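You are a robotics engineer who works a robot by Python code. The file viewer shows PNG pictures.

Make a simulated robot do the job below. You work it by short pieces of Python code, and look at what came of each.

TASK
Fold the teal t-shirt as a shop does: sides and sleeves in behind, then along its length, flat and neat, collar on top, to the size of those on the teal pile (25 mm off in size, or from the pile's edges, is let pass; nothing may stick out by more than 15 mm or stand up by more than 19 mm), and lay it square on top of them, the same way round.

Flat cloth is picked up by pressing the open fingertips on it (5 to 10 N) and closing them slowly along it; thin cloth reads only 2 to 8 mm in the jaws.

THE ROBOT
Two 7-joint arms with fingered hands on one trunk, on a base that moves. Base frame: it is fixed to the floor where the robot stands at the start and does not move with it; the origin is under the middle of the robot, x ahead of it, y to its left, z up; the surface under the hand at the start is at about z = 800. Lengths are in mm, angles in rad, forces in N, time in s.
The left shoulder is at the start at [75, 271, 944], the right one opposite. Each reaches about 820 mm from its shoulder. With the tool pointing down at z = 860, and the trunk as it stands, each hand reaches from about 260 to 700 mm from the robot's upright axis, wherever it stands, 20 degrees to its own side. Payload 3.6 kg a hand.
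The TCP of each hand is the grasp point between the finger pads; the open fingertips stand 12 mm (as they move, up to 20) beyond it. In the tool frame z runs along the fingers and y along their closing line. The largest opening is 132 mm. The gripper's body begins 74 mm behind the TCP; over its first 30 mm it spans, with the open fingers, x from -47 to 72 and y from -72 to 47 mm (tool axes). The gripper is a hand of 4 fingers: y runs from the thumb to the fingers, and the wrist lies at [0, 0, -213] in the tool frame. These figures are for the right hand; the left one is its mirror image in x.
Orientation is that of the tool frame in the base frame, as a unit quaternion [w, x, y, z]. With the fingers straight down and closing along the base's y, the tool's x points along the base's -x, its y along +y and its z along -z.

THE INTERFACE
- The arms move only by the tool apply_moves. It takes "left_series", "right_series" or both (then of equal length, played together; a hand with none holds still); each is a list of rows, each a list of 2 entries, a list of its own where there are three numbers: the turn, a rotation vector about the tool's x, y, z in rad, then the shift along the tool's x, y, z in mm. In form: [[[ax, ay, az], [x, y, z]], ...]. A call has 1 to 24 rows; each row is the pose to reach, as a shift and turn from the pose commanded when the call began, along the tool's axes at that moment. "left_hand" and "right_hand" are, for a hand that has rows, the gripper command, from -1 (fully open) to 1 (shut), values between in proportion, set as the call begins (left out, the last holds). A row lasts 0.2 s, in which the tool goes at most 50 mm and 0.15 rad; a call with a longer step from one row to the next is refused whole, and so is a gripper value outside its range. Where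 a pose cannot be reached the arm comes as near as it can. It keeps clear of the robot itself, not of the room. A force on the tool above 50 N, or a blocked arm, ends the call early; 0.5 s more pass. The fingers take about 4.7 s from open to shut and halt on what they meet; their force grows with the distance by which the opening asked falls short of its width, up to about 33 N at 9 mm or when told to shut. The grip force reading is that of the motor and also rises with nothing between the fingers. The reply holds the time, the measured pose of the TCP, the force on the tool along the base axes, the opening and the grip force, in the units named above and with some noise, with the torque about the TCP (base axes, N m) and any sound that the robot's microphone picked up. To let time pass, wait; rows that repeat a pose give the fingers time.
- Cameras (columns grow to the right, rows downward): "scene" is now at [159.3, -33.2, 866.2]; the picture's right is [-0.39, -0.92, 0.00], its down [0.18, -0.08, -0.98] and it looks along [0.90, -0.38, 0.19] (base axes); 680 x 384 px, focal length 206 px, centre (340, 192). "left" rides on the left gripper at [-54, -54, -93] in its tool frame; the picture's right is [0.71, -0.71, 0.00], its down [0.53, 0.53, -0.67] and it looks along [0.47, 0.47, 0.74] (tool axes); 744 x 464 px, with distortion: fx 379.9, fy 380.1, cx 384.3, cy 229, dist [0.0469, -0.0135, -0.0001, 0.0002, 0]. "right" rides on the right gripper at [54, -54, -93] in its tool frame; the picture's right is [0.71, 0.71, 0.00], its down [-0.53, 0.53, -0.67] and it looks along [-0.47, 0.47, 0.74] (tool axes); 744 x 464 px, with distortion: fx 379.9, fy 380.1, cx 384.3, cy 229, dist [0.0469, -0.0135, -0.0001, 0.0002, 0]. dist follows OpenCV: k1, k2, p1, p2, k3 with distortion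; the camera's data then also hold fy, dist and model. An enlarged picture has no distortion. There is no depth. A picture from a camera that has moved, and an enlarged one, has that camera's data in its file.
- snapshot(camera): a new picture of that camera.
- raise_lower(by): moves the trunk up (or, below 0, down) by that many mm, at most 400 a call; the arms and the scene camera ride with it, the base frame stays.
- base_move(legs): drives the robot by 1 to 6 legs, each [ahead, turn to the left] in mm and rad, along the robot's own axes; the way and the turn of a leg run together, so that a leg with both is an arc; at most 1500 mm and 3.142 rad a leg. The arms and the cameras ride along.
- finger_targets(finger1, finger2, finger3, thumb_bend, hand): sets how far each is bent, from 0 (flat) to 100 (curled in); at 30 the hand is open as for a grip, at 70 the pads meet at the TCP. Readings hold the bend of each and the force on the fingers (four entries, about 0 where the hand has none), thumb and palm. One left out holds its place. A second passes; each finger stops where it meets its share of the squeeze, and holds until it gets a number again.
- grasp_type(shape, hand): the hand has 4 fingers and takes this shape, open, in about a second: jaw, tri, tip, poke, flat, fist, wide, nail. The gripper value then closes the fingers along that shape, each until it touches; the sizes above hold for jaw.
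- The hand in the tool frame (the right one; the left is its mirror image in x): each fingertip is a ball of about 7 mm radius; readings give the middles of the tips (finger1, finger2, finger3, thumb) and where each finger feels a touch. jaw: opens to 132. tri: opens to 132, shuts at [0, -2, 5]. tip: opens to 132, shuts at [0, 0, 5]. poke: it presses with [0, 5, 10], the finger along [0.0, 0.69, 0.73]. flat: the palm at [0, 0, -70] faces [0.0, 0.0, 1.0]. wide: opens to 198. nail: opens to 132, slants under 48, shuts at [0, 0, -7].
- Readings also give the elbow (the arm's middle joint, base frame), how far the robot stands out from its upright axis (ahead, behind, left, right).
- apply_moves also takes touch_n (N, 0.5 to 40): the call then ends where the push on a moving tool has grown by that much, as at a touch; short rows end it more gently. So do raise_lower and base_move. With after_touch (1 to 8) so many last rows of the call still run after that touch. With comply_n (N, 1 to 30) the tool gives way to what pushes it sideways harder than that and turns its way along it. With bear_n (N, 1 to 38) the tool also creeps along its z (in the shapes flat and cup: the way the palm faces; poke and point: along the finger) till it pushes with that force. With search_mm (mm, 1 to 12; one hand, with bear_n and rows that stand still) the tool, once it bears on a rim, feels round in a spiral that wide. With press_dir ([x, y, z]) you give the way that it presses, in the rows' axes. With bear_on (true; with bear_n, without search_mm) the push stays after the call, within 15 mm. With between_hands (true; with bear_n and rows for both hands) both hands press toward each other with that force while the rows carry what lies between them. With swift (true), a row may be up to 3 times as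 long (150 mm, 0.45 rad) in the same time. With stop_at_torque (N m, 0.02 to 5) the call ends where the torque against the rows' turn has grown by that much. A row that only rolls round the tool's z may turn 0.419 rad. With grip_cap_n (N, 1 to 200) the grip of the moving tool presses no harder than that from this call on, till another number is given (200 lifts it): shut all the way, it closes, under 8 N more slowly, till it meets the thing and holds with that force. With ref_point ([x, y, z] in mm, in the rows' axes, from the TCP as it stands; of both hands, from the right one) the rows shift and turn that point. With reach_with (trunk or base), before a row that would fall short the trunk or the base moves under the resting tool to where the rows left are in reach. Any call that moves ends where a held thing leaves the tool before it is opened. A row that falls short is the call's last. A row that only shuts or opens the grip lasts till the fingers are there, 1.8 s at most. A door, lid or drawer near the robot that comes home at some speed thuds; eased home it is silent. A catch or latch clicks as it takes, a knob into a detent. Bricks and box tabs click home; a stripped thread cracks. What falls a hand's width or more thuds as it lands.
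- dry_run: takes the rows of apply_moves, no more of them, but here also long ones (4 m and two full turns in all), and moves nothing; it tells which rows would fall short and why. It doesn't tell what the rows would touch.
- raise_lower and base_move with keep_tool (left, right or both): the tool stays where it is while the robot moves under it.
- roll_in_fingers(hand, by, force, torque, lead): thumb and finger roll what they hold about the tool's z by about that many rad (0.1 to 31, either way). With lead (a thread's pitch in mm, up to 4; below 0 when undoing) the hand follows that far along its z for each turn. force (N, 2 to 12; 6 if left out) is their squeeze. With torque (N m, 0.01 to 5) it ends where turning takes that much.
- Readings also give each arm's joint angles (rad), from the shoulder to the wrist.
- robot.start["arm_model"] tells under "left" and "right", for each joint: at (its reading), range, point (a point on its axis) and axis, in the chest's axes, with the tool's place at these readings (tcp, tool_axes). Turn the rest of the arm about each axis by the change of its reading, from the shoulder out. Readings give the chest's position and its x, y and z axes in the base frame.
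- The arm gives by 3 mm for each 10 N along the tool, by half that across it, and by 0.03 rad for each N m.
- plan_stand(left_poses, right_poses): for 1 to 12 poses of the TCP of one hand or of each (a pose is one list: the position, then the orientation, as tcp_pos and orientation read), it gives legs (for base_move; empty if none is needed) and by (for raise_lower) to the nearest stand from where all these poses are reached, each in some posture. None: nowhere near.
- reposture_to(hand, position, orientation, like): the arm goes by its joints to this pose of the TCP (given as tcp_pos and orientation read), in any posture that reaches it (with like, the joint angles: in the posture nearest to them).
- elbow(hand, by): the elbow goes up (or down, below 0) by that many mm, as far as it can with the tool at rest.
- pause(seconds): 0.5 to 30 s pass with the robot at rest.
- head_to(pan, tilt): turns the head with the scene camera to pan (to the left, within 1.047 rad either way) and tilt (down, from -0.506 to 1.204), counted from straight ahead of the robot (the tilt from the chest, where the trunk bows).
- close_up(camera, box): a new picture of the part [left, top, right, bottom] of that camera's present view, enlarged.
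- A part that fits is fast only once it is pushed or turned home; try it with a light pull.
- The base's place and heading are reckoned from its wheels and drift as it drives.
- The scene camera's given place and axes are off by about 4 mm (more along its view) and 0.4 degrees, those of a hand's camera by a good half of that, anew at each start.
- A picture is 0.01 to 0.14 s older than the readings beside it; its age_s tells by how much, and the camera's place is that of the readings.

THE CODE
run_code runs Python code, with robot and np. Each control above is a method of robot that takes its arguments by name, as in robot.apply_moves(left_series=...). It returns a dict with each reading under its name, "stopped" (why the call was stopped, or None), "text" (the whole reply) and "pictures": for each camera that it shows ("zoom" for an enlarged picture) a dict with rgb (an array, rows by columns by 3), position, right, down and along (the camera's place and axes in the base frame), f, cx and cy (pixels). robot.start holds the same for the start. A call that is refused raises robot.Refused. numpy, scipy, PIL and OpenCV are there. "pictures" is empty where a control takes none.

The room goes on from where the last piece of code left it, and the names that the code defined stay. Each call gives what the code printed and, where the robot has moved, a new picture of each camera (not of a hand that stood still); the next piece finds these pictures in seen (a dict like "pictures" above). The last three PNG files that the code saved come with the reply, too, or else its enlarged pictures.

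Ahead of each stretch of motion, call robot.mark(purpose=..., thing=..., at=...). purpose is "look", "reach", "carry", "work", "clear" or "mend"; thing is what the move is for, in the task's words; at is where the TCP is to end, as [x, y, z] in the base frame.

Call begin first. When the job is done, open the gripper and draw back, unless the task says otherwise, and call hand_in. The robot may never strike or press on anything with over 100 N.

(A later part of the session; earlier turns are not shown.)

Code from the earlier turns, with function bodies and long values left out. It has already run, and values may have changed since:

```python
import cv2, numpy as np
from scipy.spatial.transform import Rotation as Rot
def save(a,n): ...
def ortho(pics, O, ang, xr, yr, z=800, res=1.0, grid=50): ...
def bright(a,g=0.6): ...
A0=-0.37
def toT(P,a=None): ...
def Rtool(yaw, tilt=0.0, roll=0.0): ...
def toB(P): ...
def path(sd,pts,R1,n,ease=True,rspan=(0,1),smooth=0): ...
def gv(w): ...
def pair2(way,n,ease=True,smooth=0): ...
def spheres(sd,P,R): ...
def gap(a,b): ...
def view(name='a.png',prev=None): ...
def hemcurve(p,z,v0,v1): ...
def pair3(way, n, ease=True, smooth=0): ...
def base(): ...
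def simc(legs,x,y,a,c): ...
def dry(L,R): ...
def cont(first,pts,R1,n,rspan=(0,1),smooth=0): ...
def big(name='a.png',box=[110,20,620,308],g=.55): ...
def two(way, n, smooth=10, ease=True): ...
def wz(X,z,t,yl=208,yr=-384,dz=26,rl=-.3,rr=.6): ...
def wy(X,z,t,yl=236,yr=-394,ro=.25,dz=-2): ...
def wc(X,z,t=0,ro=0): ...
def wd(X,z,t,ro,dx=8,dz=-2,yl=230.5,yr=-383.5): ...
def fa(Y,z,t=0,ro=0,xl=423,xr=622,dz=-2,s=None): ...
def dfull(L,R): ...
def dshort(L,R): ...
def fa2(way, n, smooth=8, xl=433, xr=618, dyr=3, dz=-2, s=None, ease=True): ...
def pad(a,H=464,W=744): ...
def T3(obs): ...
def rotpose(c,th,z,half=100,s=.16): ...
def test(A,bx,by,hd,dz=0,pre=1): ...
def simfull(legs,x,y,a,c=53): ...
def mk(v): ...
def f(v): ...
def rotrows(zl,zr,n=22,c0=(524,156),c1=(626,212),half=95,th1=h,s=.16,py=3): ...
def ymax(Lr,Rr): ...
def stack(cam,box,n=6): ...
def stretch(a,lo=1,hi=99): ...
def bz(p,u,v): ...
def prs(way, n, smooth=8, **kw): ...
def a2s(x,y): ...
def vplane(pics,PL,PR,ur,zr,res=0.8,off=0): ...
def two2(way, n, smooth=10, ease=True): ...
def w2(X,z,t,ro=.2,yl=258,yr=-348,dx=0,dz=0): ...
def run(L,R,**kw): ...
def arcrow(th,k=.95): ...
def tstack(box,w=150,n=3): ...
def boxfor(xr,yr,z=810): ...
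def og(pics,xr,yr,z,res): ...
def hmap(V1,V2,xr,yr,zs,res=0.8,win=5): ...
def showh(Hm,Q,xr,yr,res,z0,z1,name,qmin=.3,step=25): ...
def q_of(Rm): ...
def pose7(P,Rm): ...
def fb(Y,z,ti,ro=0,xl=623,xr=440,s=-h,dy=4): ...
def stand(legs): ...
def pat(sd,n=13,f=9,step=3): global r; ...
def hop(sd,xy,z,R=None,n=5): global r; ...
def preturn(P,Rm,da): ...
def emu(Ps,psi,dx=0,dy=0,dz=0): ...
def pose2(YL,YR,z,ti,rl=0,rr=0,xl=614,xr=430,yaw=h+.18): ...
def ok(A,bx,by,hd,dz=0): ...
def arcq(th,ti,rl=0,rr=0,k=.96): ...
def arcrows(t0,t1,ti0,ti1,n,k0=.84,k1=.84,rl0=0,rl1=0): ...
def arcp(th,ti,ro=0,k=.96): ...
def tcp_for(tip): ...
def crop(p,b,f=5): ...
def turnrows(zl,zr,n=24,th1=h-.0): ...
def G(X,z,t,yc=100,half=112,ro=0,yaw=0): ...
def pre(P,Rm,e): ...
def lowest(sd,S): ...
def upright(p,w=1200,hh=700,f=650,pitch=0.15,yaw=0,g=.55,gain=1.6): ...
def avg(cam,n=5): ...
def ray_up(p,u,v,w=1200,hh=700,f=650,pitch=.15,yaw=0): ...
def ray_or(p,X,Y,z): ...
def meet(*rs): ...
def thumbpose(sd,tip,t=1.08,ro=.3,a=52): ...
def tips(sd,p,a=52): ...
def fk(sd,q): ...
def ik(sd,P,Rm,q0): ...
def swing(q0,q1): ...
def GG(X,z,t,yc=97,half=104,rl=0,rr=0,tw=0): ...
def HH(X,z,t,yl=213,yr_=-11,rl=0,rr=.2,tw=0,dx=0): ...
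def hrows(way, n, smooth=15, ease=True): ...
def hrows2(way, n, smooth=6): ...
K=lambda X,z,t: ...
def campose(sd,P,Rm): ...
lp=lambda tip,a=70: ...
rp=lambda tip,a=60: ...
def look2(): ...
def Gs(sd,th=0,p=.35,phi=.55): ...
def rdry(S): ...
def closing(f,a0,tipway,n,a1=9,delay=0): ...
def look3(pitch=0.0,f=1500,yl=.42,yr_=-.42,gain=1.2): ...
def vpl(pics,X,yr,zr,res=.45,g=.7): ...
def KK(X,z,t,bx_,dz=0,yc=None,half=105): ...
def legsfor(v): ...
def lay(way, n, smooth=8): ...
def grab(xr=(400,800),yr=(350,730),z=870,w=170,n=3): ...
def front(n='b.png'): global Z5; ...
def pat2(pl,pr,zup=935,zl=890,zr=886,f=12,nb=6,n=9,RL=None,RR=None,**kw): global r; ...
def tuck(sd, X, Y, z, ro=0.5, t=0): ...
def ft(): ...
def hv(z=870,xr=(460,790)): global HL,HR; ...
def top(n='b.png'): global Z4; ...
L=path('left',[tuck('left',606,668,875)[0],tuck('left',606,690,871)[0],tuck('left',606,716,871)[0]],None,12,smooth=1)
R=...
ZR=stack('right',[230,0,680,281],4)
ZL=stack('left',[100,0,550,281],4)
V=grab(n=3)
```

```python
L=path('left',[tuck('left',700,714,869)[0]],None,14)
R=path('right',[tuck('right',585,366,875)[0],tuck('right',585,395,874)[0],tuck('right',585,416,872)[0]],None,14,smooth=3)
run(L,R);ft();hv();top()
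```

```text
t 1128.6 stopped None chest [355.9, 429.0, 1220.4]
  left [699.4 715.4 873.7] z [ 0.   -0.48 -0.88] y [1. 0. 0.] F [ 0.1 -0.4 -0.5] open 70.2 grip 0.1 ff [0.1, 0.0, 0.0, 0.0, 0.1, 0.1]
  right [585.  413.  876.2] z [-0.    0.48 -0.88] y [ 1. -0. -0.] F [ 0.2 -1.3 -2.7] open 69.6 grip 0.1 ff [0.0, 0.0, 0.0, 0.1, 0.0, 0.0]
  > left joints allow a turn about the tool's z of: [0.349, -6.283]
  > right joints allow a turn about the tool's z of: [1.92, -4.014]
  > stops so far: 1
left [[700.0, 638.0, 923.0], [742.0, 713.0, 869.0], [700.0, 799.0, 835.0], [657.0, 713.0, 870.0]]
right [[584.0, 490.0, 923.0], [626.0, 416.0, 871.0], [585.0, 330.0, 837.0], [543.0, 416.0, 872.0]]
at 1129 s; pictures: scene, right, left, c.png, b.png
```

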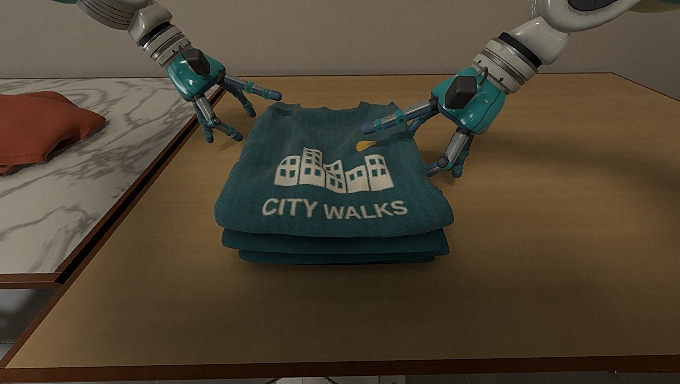

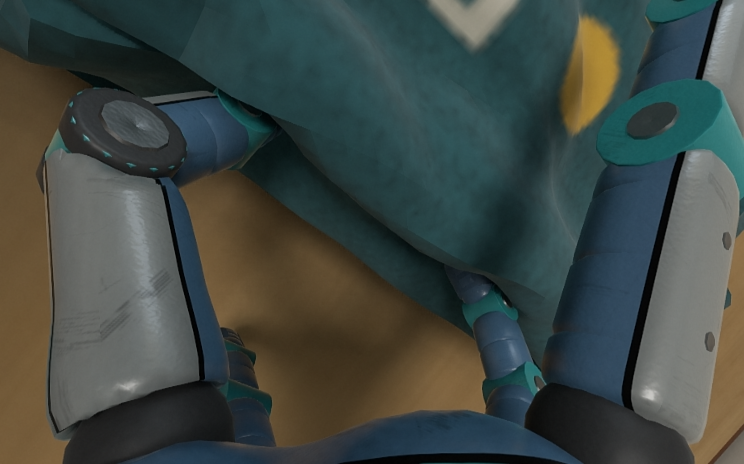

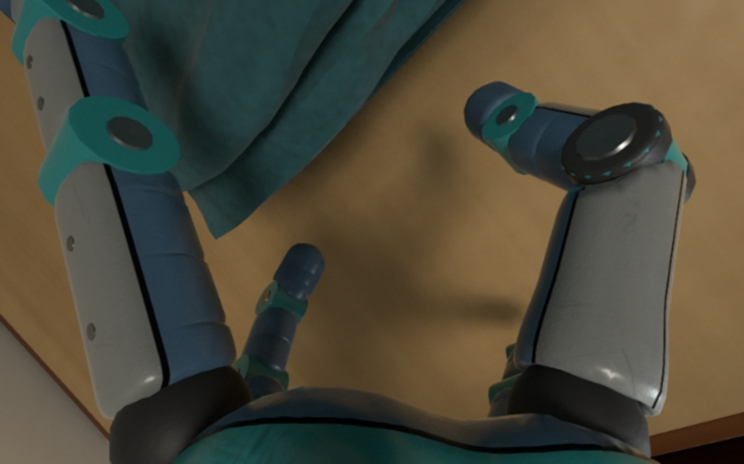

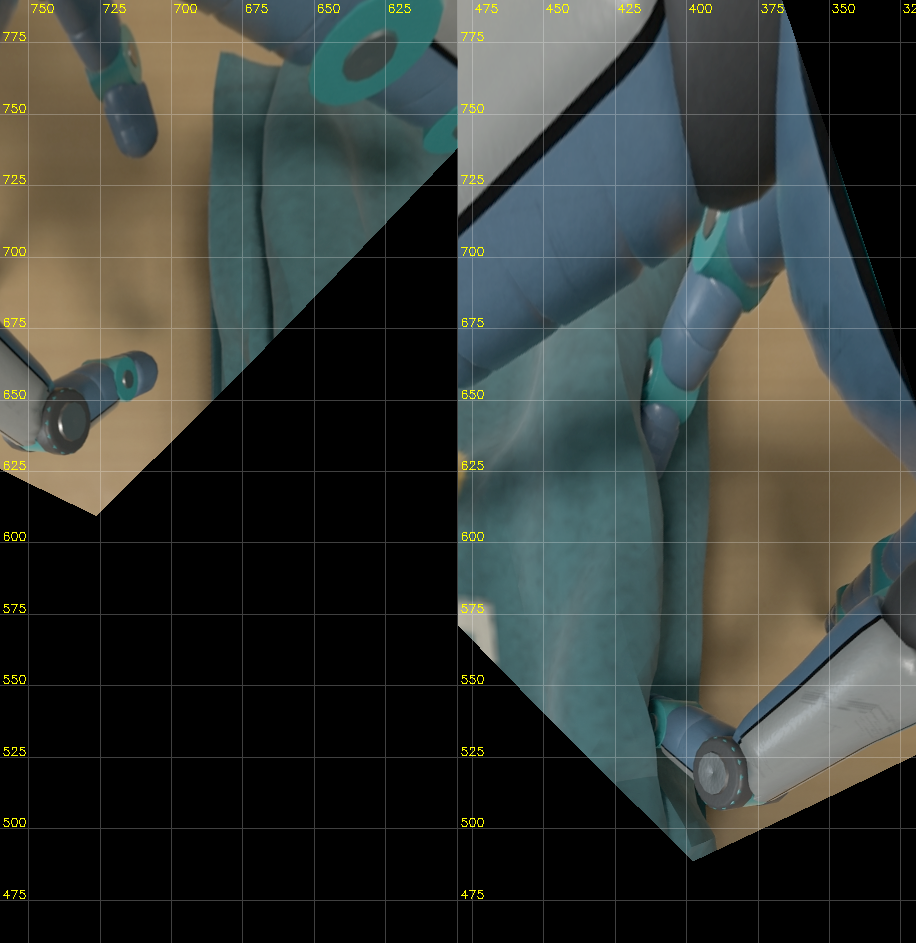

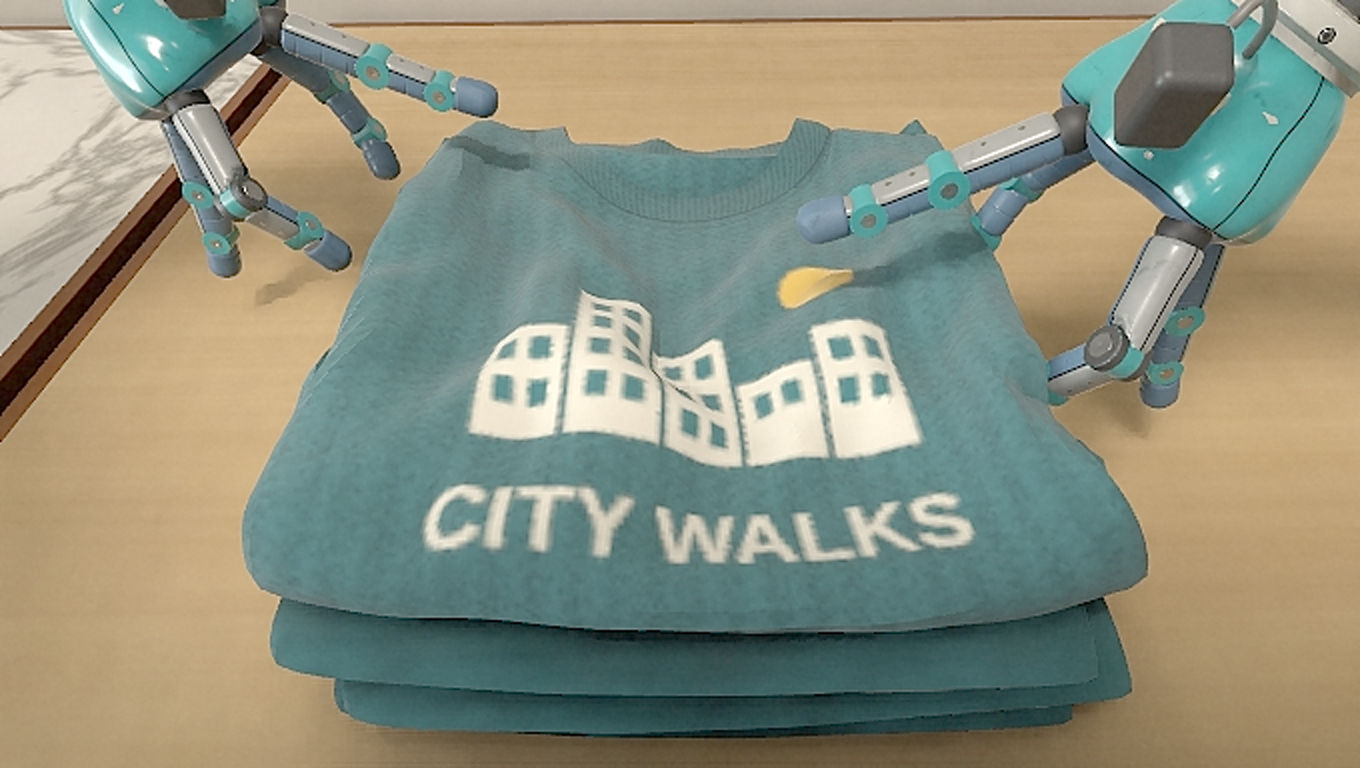

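```python
L=path('left',[tuck('left',706,700,869)[0],tuck('left',706,685,869)[0],tuck('left',706,668,871)[0]],None,14,smooth=3)
R=path('right',[tuck('right',585,416,882)[0],tuck('right',585,395,886)[0],tuck('right',570,358,884)[0]],None,14,smooth=2)
run(L,R);ft();hv();top()
```

```text
t 1132.1 stopped None chest [356.0, 429.2, 1220.4]
  left [706.7 671.6 876.1] z [ 0.   -0.48 -0.88] y [1. 0. 0.] F [ 0.  -0.3  0.3] open 70.2 grip 0.2 ff [0.1, 0.1, 0.1, 0.0, 0.0, 0.0]
  right [570.  356.8 888.7] z [-0.    0.48 -0.88] y [ 1. -0. -0.] F [ 0.2 -0.5 -2.9] open 69.5 grip 0.0 ff [0.0, 0.0, 0.0, 0.0, 0.0, 0.1]
  > left joints allow a turn about the tool's z of: [0.349, -6.283]
  > right joints allow a turn about the tool's z of: [1.92, -3.84]
  > stops so far: 1
left [[707.0, 594.0, 925.0], [749.0, 669.0, 872.0], [707.0, 755.0, 837.0], [664.0, 669.0, 872.0]]
right [[569.0, 434.0, 935.0], [610.0, 360.0, 883.0], [570.0, 273.0, 850.0], [528.0, 360.0, 884.0]]
at 1132 s; pictures: scene, right, left, c.png, b.png
```

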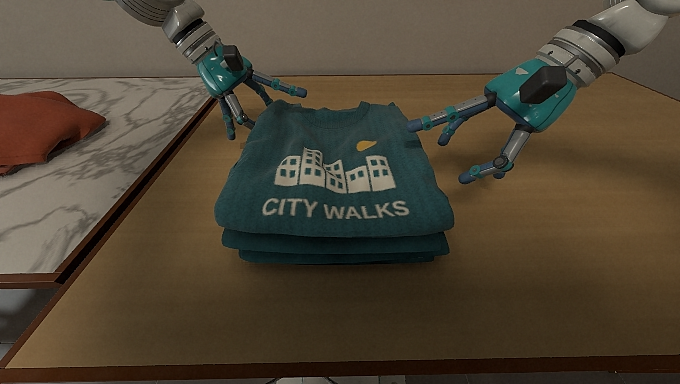

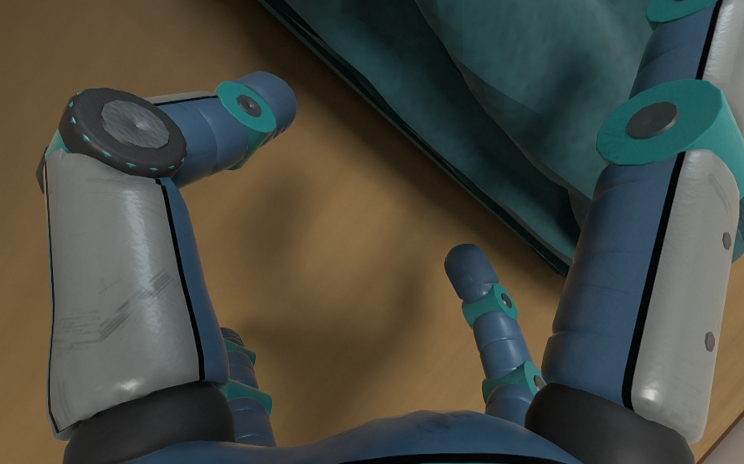

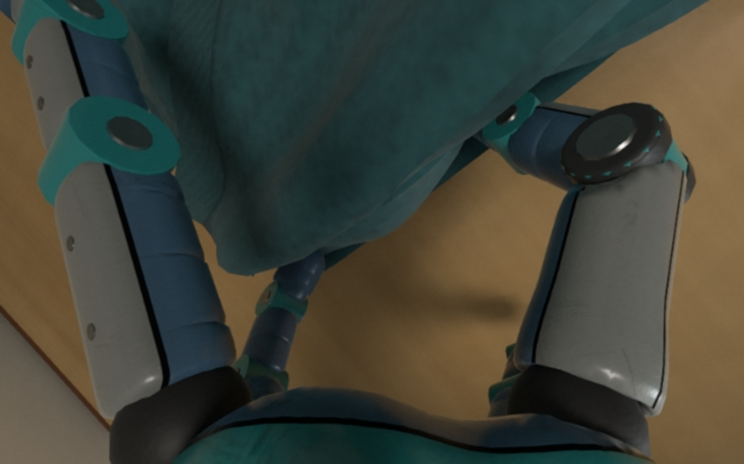

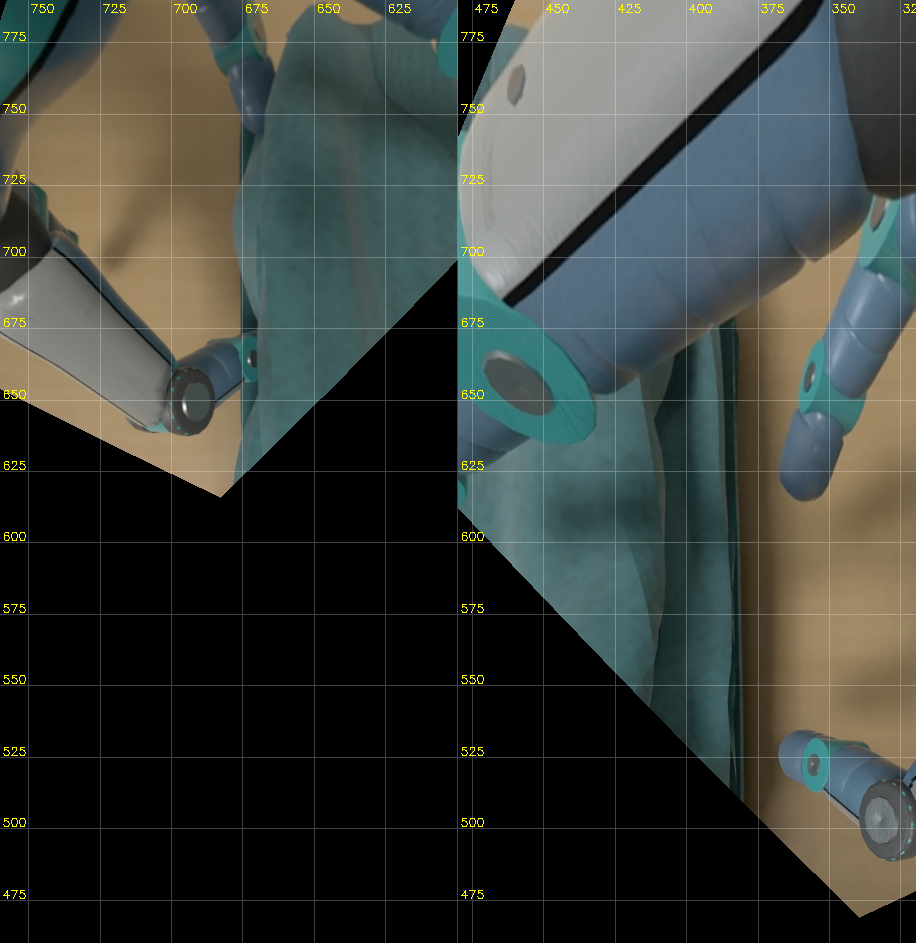

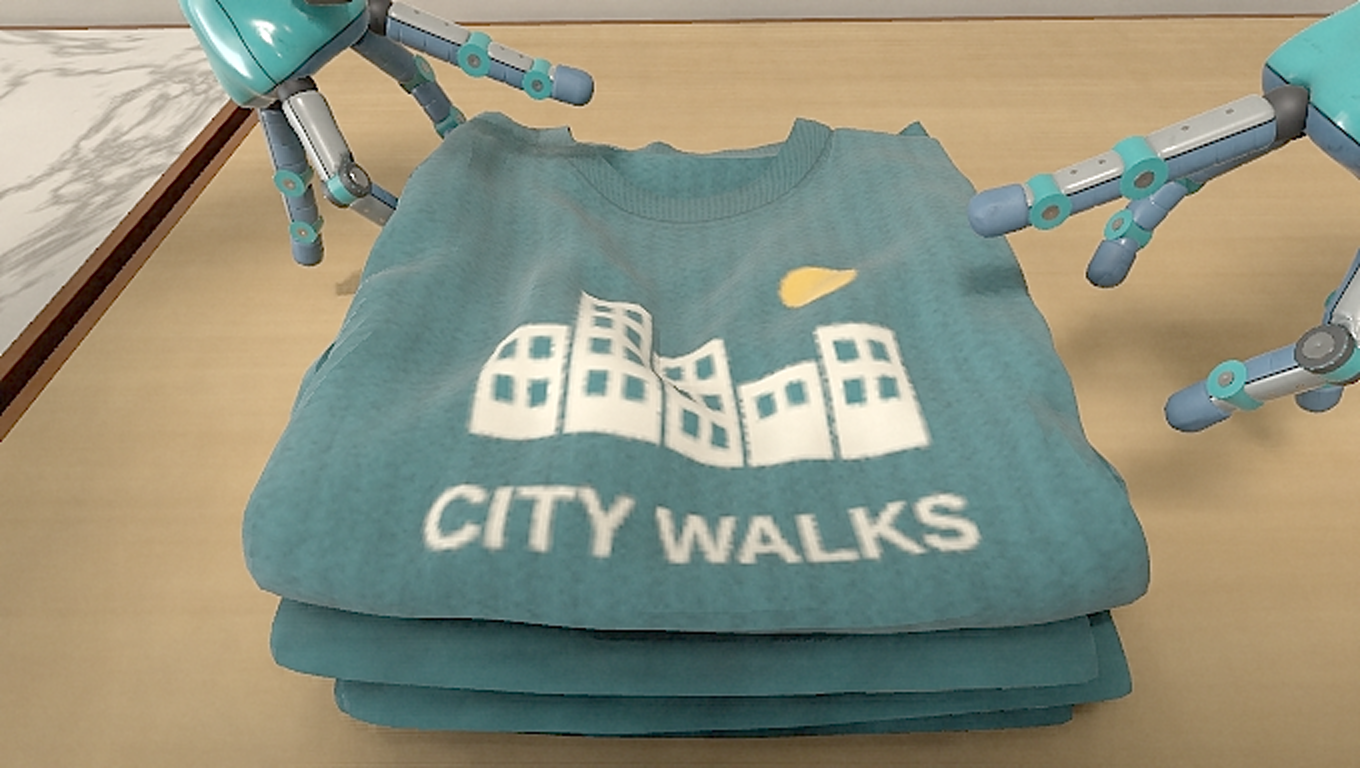

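```python
L=path('left',[tuck('left',706,688,868)[0],tuck('left',690,716,870)[0]],None,16,smooth=2)
Rq=tuck('right',0,0,0,.65)[1]
R=path('right',[tuck('right',575,372,874,.65)[0],tuck('right',575,396,872,.65)[0],tuck('right',575,410,869,.65)[0],tuck('right',575,432,869,.65)[0]],Rq,16,smooth=3,rspan=(0,.3))
run(L,R);ft();hv();top()
```

```text
t 1135.8 stopped None chest [356.1, 428.8, 1217.9]
  left [689.9 718.  873.4] z [ 0.   -0.48 -0.88] y [1. 0. 0.] F [-0.2 -1.2 -0.1] open 70.3 grip 0.1 ff [0.1, 0.0, 0.0, 0.1, 0.1, 0.0]
  right [574.4 428.4 872.4] z [-0.   0.6 -0.8] y [ 1.  0. -0.] F [ 0.5 -1.5 -2.9] open 69.4 grip 0.0 ff [0.0, 0.0, 0.0, 0.1, 0.1, 0.0]
  > left joints allow a turn about the tool's z of: [0.349, -6.283]
  > right joints allow a turn about the tool's z of: [1.92, -3.84]
  > stops so far: 1
left [[690.0, 640.0, 923.0], [732.0, 716.0, 869.0], [691.0, 802.0, 835.0], [647.0, 715.0, 869.0]]
right [[573.0, 498.0, 930.0], [615.0, 431.0, 868.0], [575.0, 352.0, 821.0], [532.0, 432.0, 868.0]]
at 1136 s; pictures: scene, right, left, c.png, b.png
```

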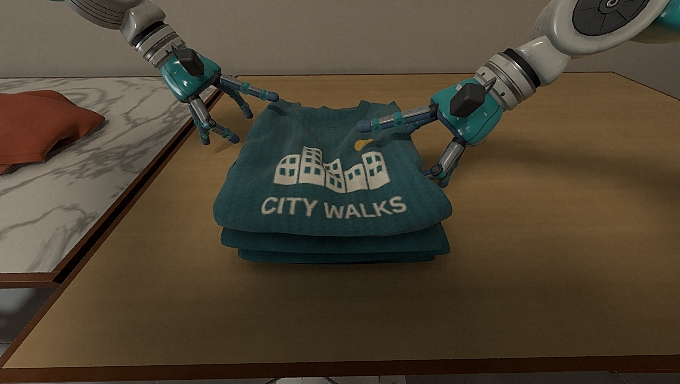

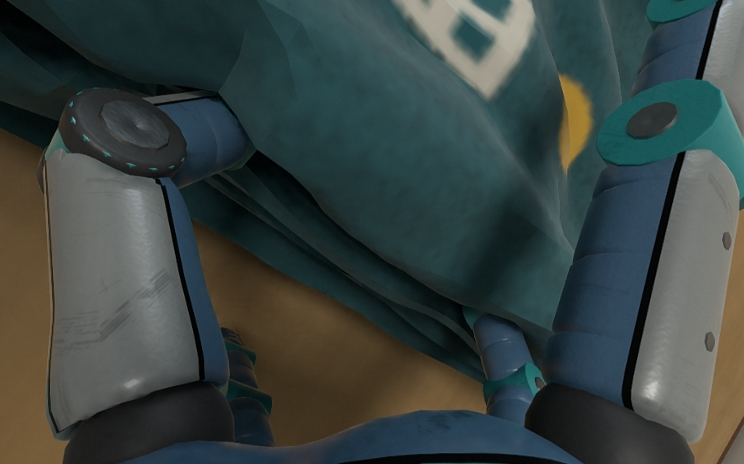

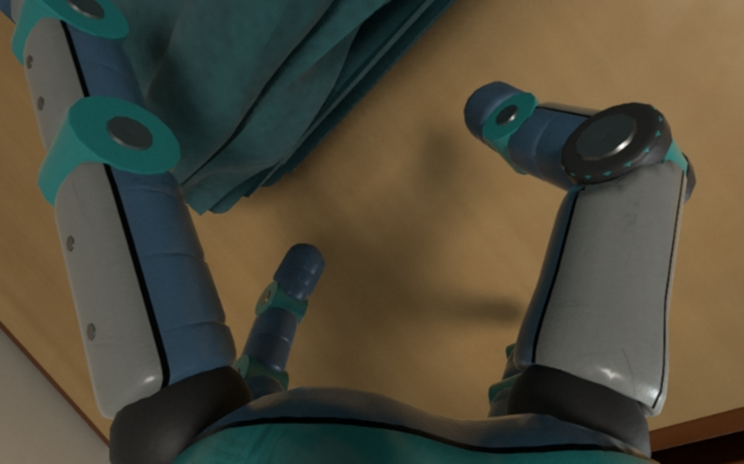

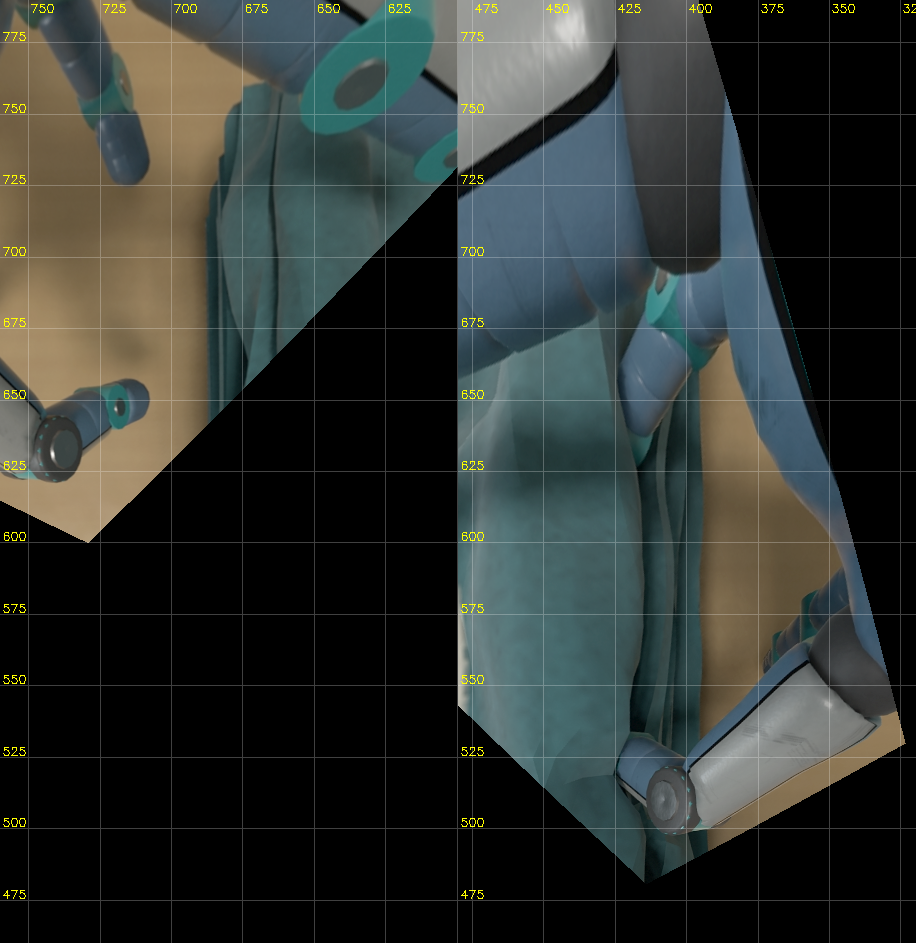

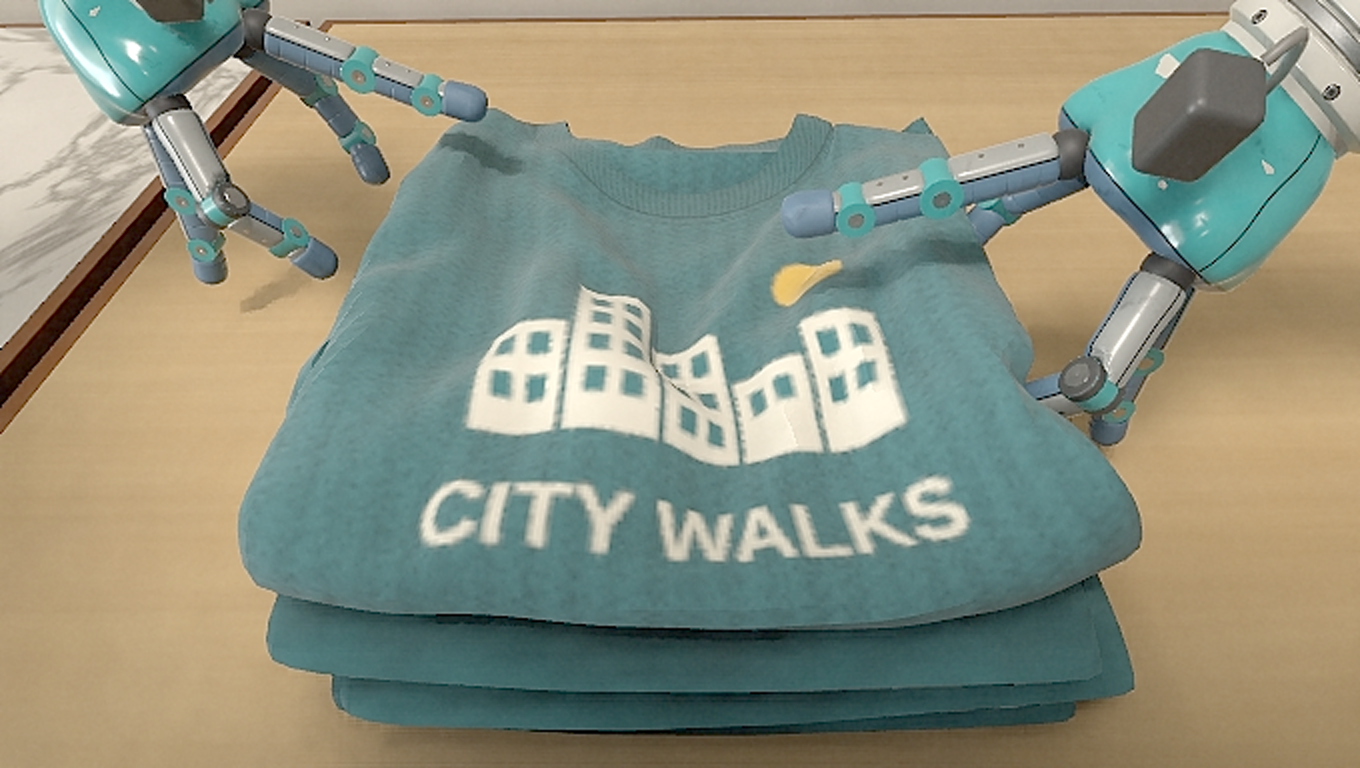

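```python
R=path('right',[tuck('right',575,431,878,.65)[0],tuck('right',575,400,884,.65)[0],tuck('right',565,356,884,.65)[0]],None,14,smooth=2)
L=path('left',[tuck('left',570,720,884)[0]],None,14)
run(L,R);ft();hv();top()
```

```text
t 1139.2 stopped None chest [356.0, 428.9, 1217.4]
  left [569.4 722.8 889.2] z [ 0.   -0.48 -0.88] y [1. 0. 0.] F [-0.1 -0.9  0. ] open 70.3 grip 0.0 ff [0.0, 0.0, 0.0, 0.0, 0.0, 0.1]
  right [565.7 353.5 887.8] z [-0.   0.6 -0.8] y [ 1. -0. -0.] F [ 0.3 -0.7 -3.4] open 70.4 grip 0.0 ff [0.1, 0.0, 0.1, 0.0, 0.0, 0.1]
  > left joints allow a turn about the tool's z of: [0.698, -6.283]
  > right joints allow a turn about the tool's z of: [2.269, -3.665]
  > stops so far: 1
left [[570.0, 645.0, 938.0], [612.0, 721.0, 885.0], [570.0, 806.0, 850.0], [527.0, 720.0, 885.0]]
right [[565.0, 423.0, 945.0], [608.0, 356.0, 884.0], [566.0, 277.0, 837.0], [524.0, 357.0, 884.0]]
at 1139 s; pictures: scene, right, left, c.png, b.png
```

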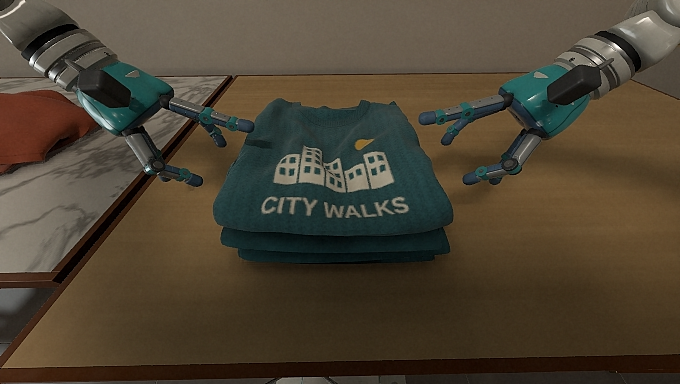

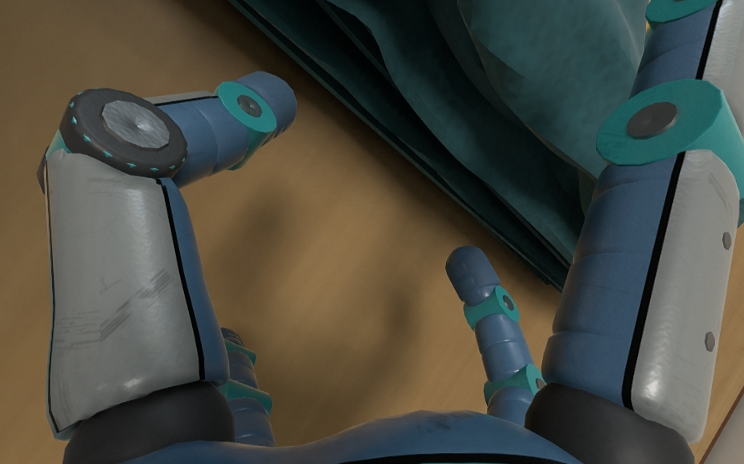

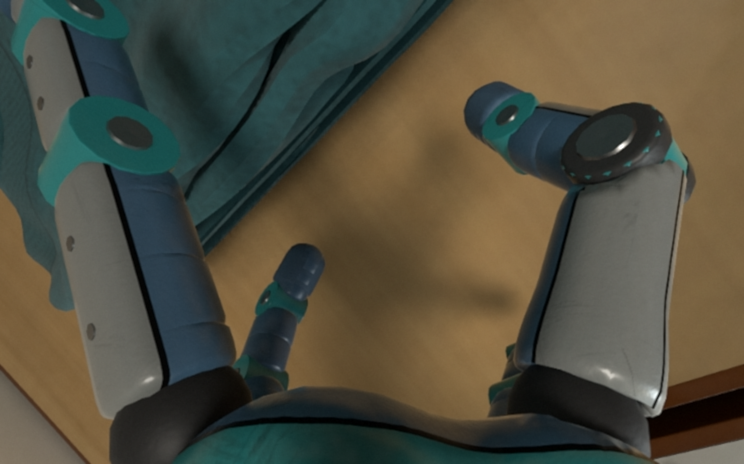

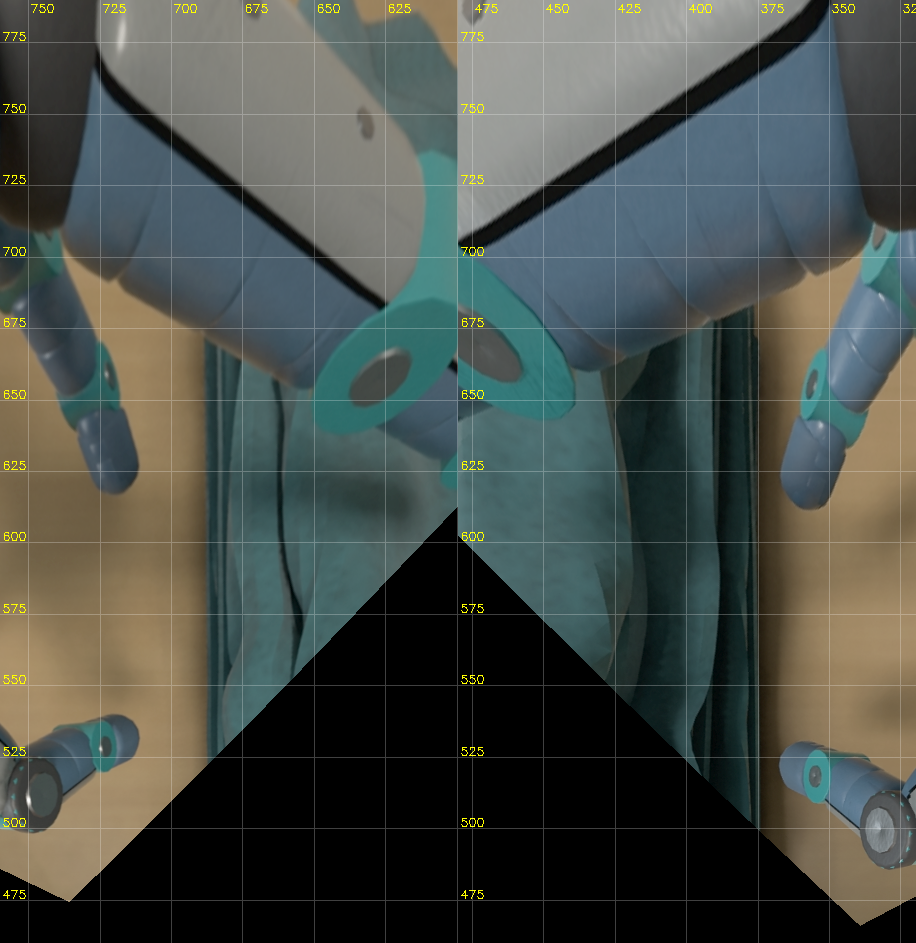

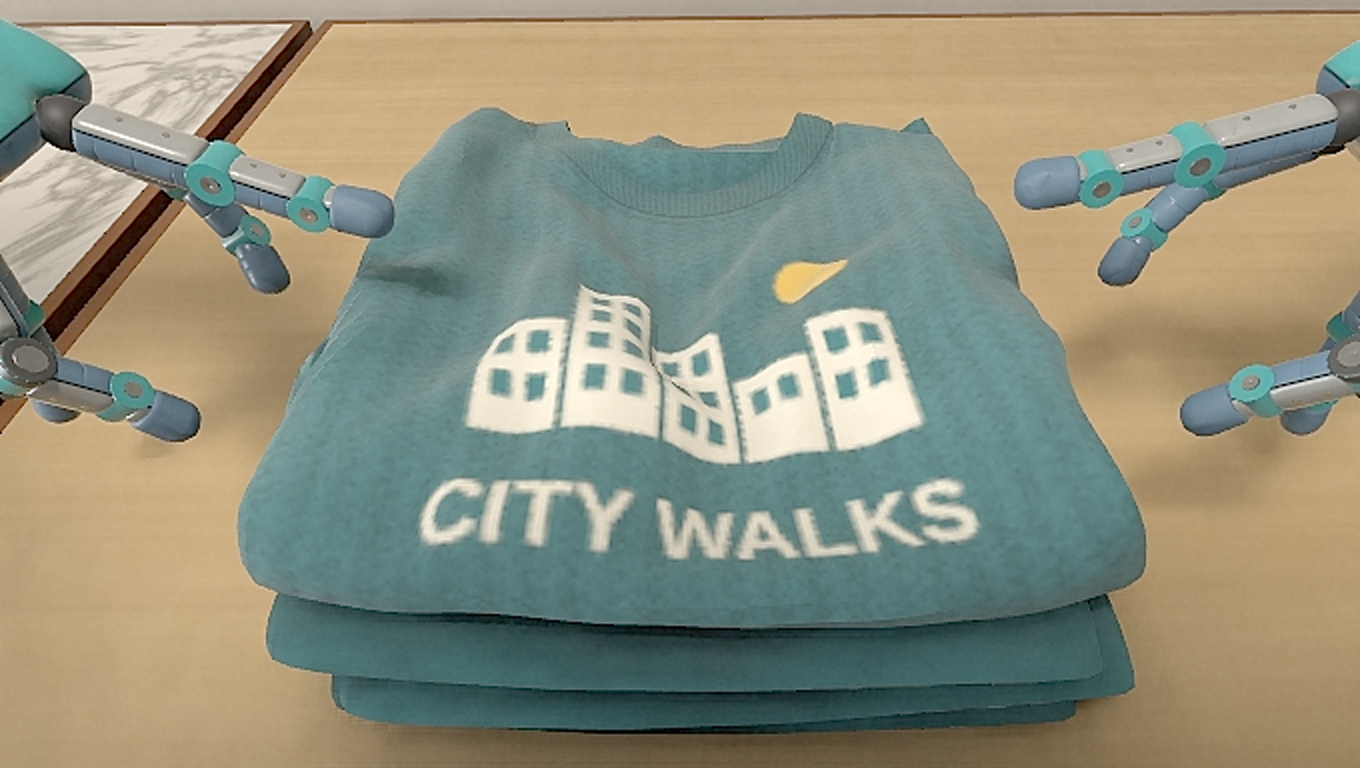

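```python
R45=Rtool(0,0)@Rot.from_rotvec([0,0,-np.pi/4]).as_matrix()
robot.mark(purpose='work',thing='pat the folded t-shirt flat',at=toB([496,537,880]).round().tolist())
L=path('left',[[560,725,960],[510,690,965]],R45,12,smooth=15,rspan=(0.2,1));R=path('right',[[560,350,960],[510,385,965]],R45,12,smooth=15,rspan=(0.2,1))
run(L,R)
r=robot.grasp_type(shape='jaw',hand='left');r=robot.grasp_type(shape='jaw',hand='right')
pat2((497,626),(497,447),zup=950,zl=892,zr=886,n=12,RL=R45,RR=R45,left_hand=gv(80),right_hand=gv(80));ft()
top()
```

```text
t 1142.1 stopped None chest [356.0, 429.1, 1216.7]
  left [510.  690.2 964.8] z [ 0.  0. -1.] y [0.71 0.71 0.  ] F [ 0.3 -1.   0.1] open 70.3 grip 0.0 ff [0.0, 0.0, 0.0, 0.0, 0.1, 0.0]
  right [509.  384.7 965.9] z [ 0.01 -0.01 -1.  ] y [ 0.71  0.71 -0.  ] F [ 0.3  0.3 -0.4] open 70.4 grip 0.0 ff [0.0, 0.0, 0.0, 0.0, 0.0, 0.0]
  > left joints allow a turn about the tool's z of: [2.094, -4.189]
  > right joints allow a turn about the tool's z of: [2.269, -3.84]
  > stops so far: 1
[([497.4, 625.5, 882.2], [-0.1, -0.0, 7.8]), ([495.8, 448.0, 875.9], [0.4, -0.8, 9.8])] None
left [[531.0, 592.0, 877.0], [530.0, 659.0, 877.0], [465.0, 659.0, 877.0], [464.0, 592.0, 878.0]]
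right [[464.0, 481.0, 871.0], [528.0, 480.0, 872.0], [530.0, 415.0, 870.0], [463.0, 416.0, 870.0]]
at 1149 s; pictures: scene, right, left, b.png
```

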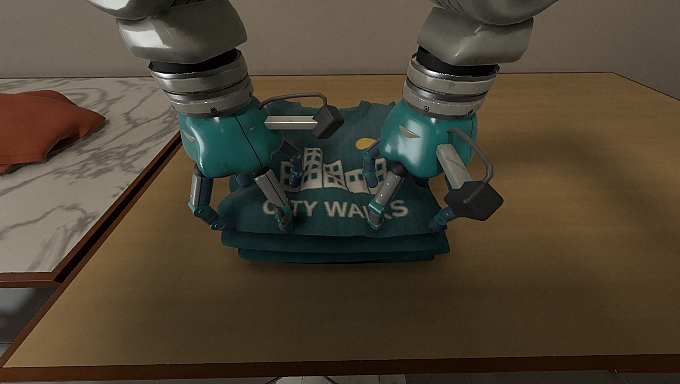

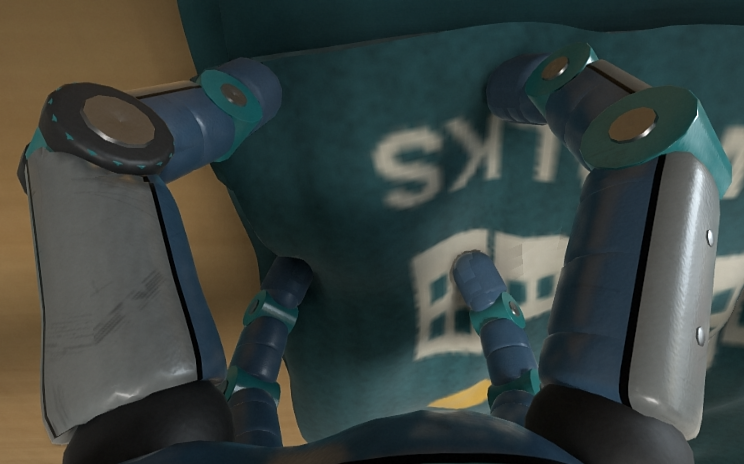

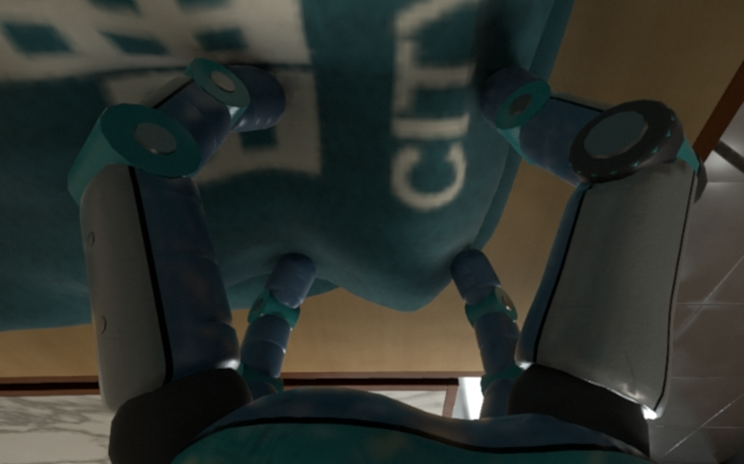

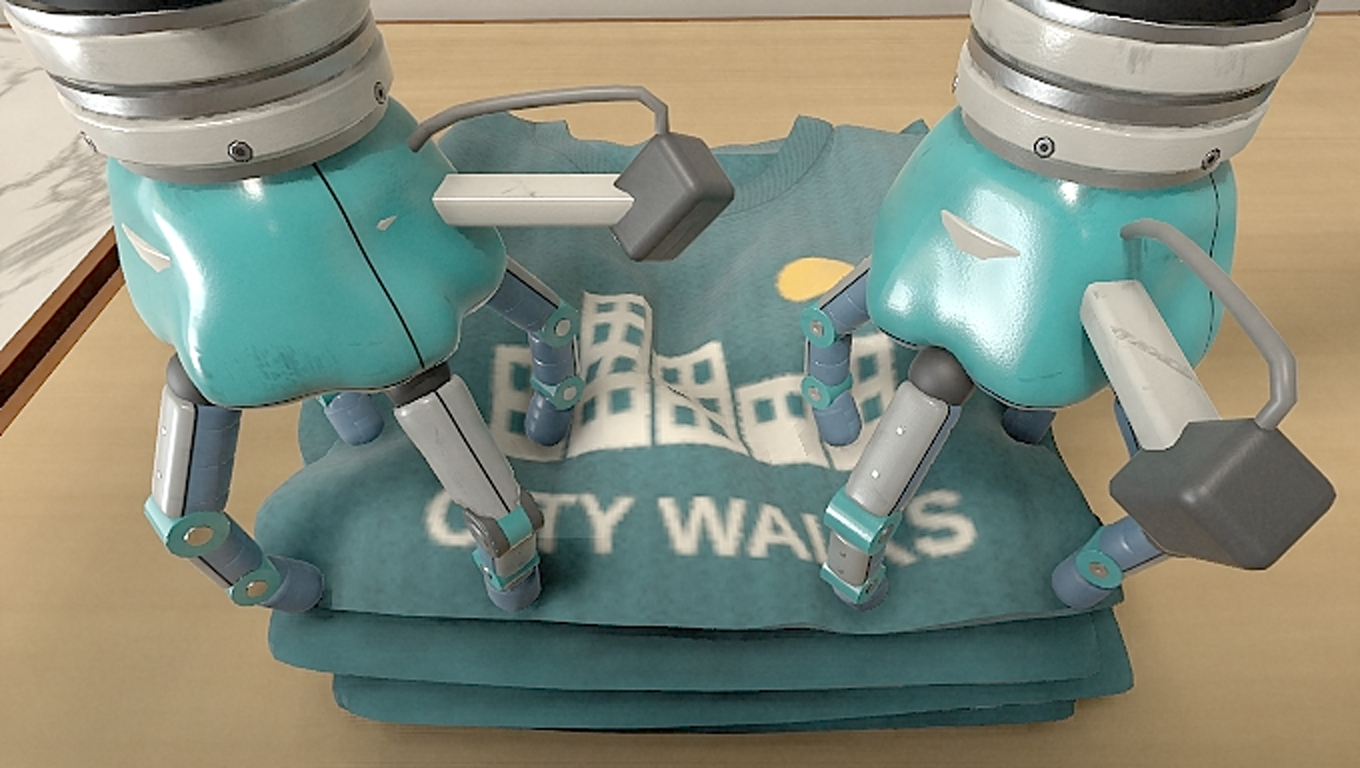

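```python
for X,yl,yr_ in[(530,623,450),(628,622,449),(661,622,449),(724,619,454)]:
    pat2((X,yl),(X,yr_),zup=932,zl=888,zr=883,n=9,RL=R45,RR=R45)
robot.mark(purpose='clear',thing='folded t-shirt on the pile',at=toB([560,539,990]).round().tolist())
Rt=Rtool(0,.15)
L=path('left',[[724,619,935],[640,690,975],[500,765,985]],Rt,16,smooth=20,rspan=(.2,1));R=path('right',[[724,454,935],[640,385,975],[500,310,985]],Rt,16,smooth=20,rspan=(.2,1))
run(L,R)
V1=grab(n=5);hv(868,(480,800))
r=robot.raise_lower(by=-110,keep_tool='both')
V2=grab(n=5);front()
xr,yr=(410,810),(360,720)
Hm,Q=hmap(V1,V2,xr,yr,np.arange(835,935,1.0));showh(Hm,Q,xr,yr,.8,858,918,'h.png')
```

```text
[([530.1, 622.9, 883.1], [0.7, -0.8, 11.0]), ([530.7, 449.7, 877.4], [0.1, -0.6, 10.3])] None
[([627.3, 622.3, 882.1], [0.7, 0.1, 10.8]), ([627.5, 449.6, 876.7], [-0.4, -1.1, 13.3])] None
[([661.2, 622.0, 881.5], [0.3, -0.1, 12.3]), ([661.1, 448.6, 876.1], [-0.3, -0.9, 11.8])] None
[([723.4, 619.4, 880.3], [0.4, -0.8, 13.4]), ([723.1, 453.4, 875.5], [0.5, -0.1, 10.5])] None
t 1168.2 stopped None chest [356.1, 429.1, 1216.7]
  left [498.1 765.4 975.3] z [ 0.15 -0.01 -0.99] y [0.99 0.   0.15] F [ 0.8 -0.7  0.2] open 80.7 grip 0.1 ff [0.1, 0.1, 0.0, 0.1, 0.0, 0.1]
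  right [499.1 310.3 977.3] z [ 0.15  0.01 -0.99] y [ 0.99 -0.01  0.15] F [ 0.4  0.5 -0.8] open 80.1 grip 0.1 ff [0.0, 0.1, 0.2, 0.0, 0.0, 0.1]
  > left joints allow a turn about the tool's z of: [1.745, -4.538]
  > right joints allow a turn about the tool's z of: [1.571, -4.712]
  > stops so far: 1
at 1171 s; pictures: scene, right, left, c.png, b.png, h.png
```

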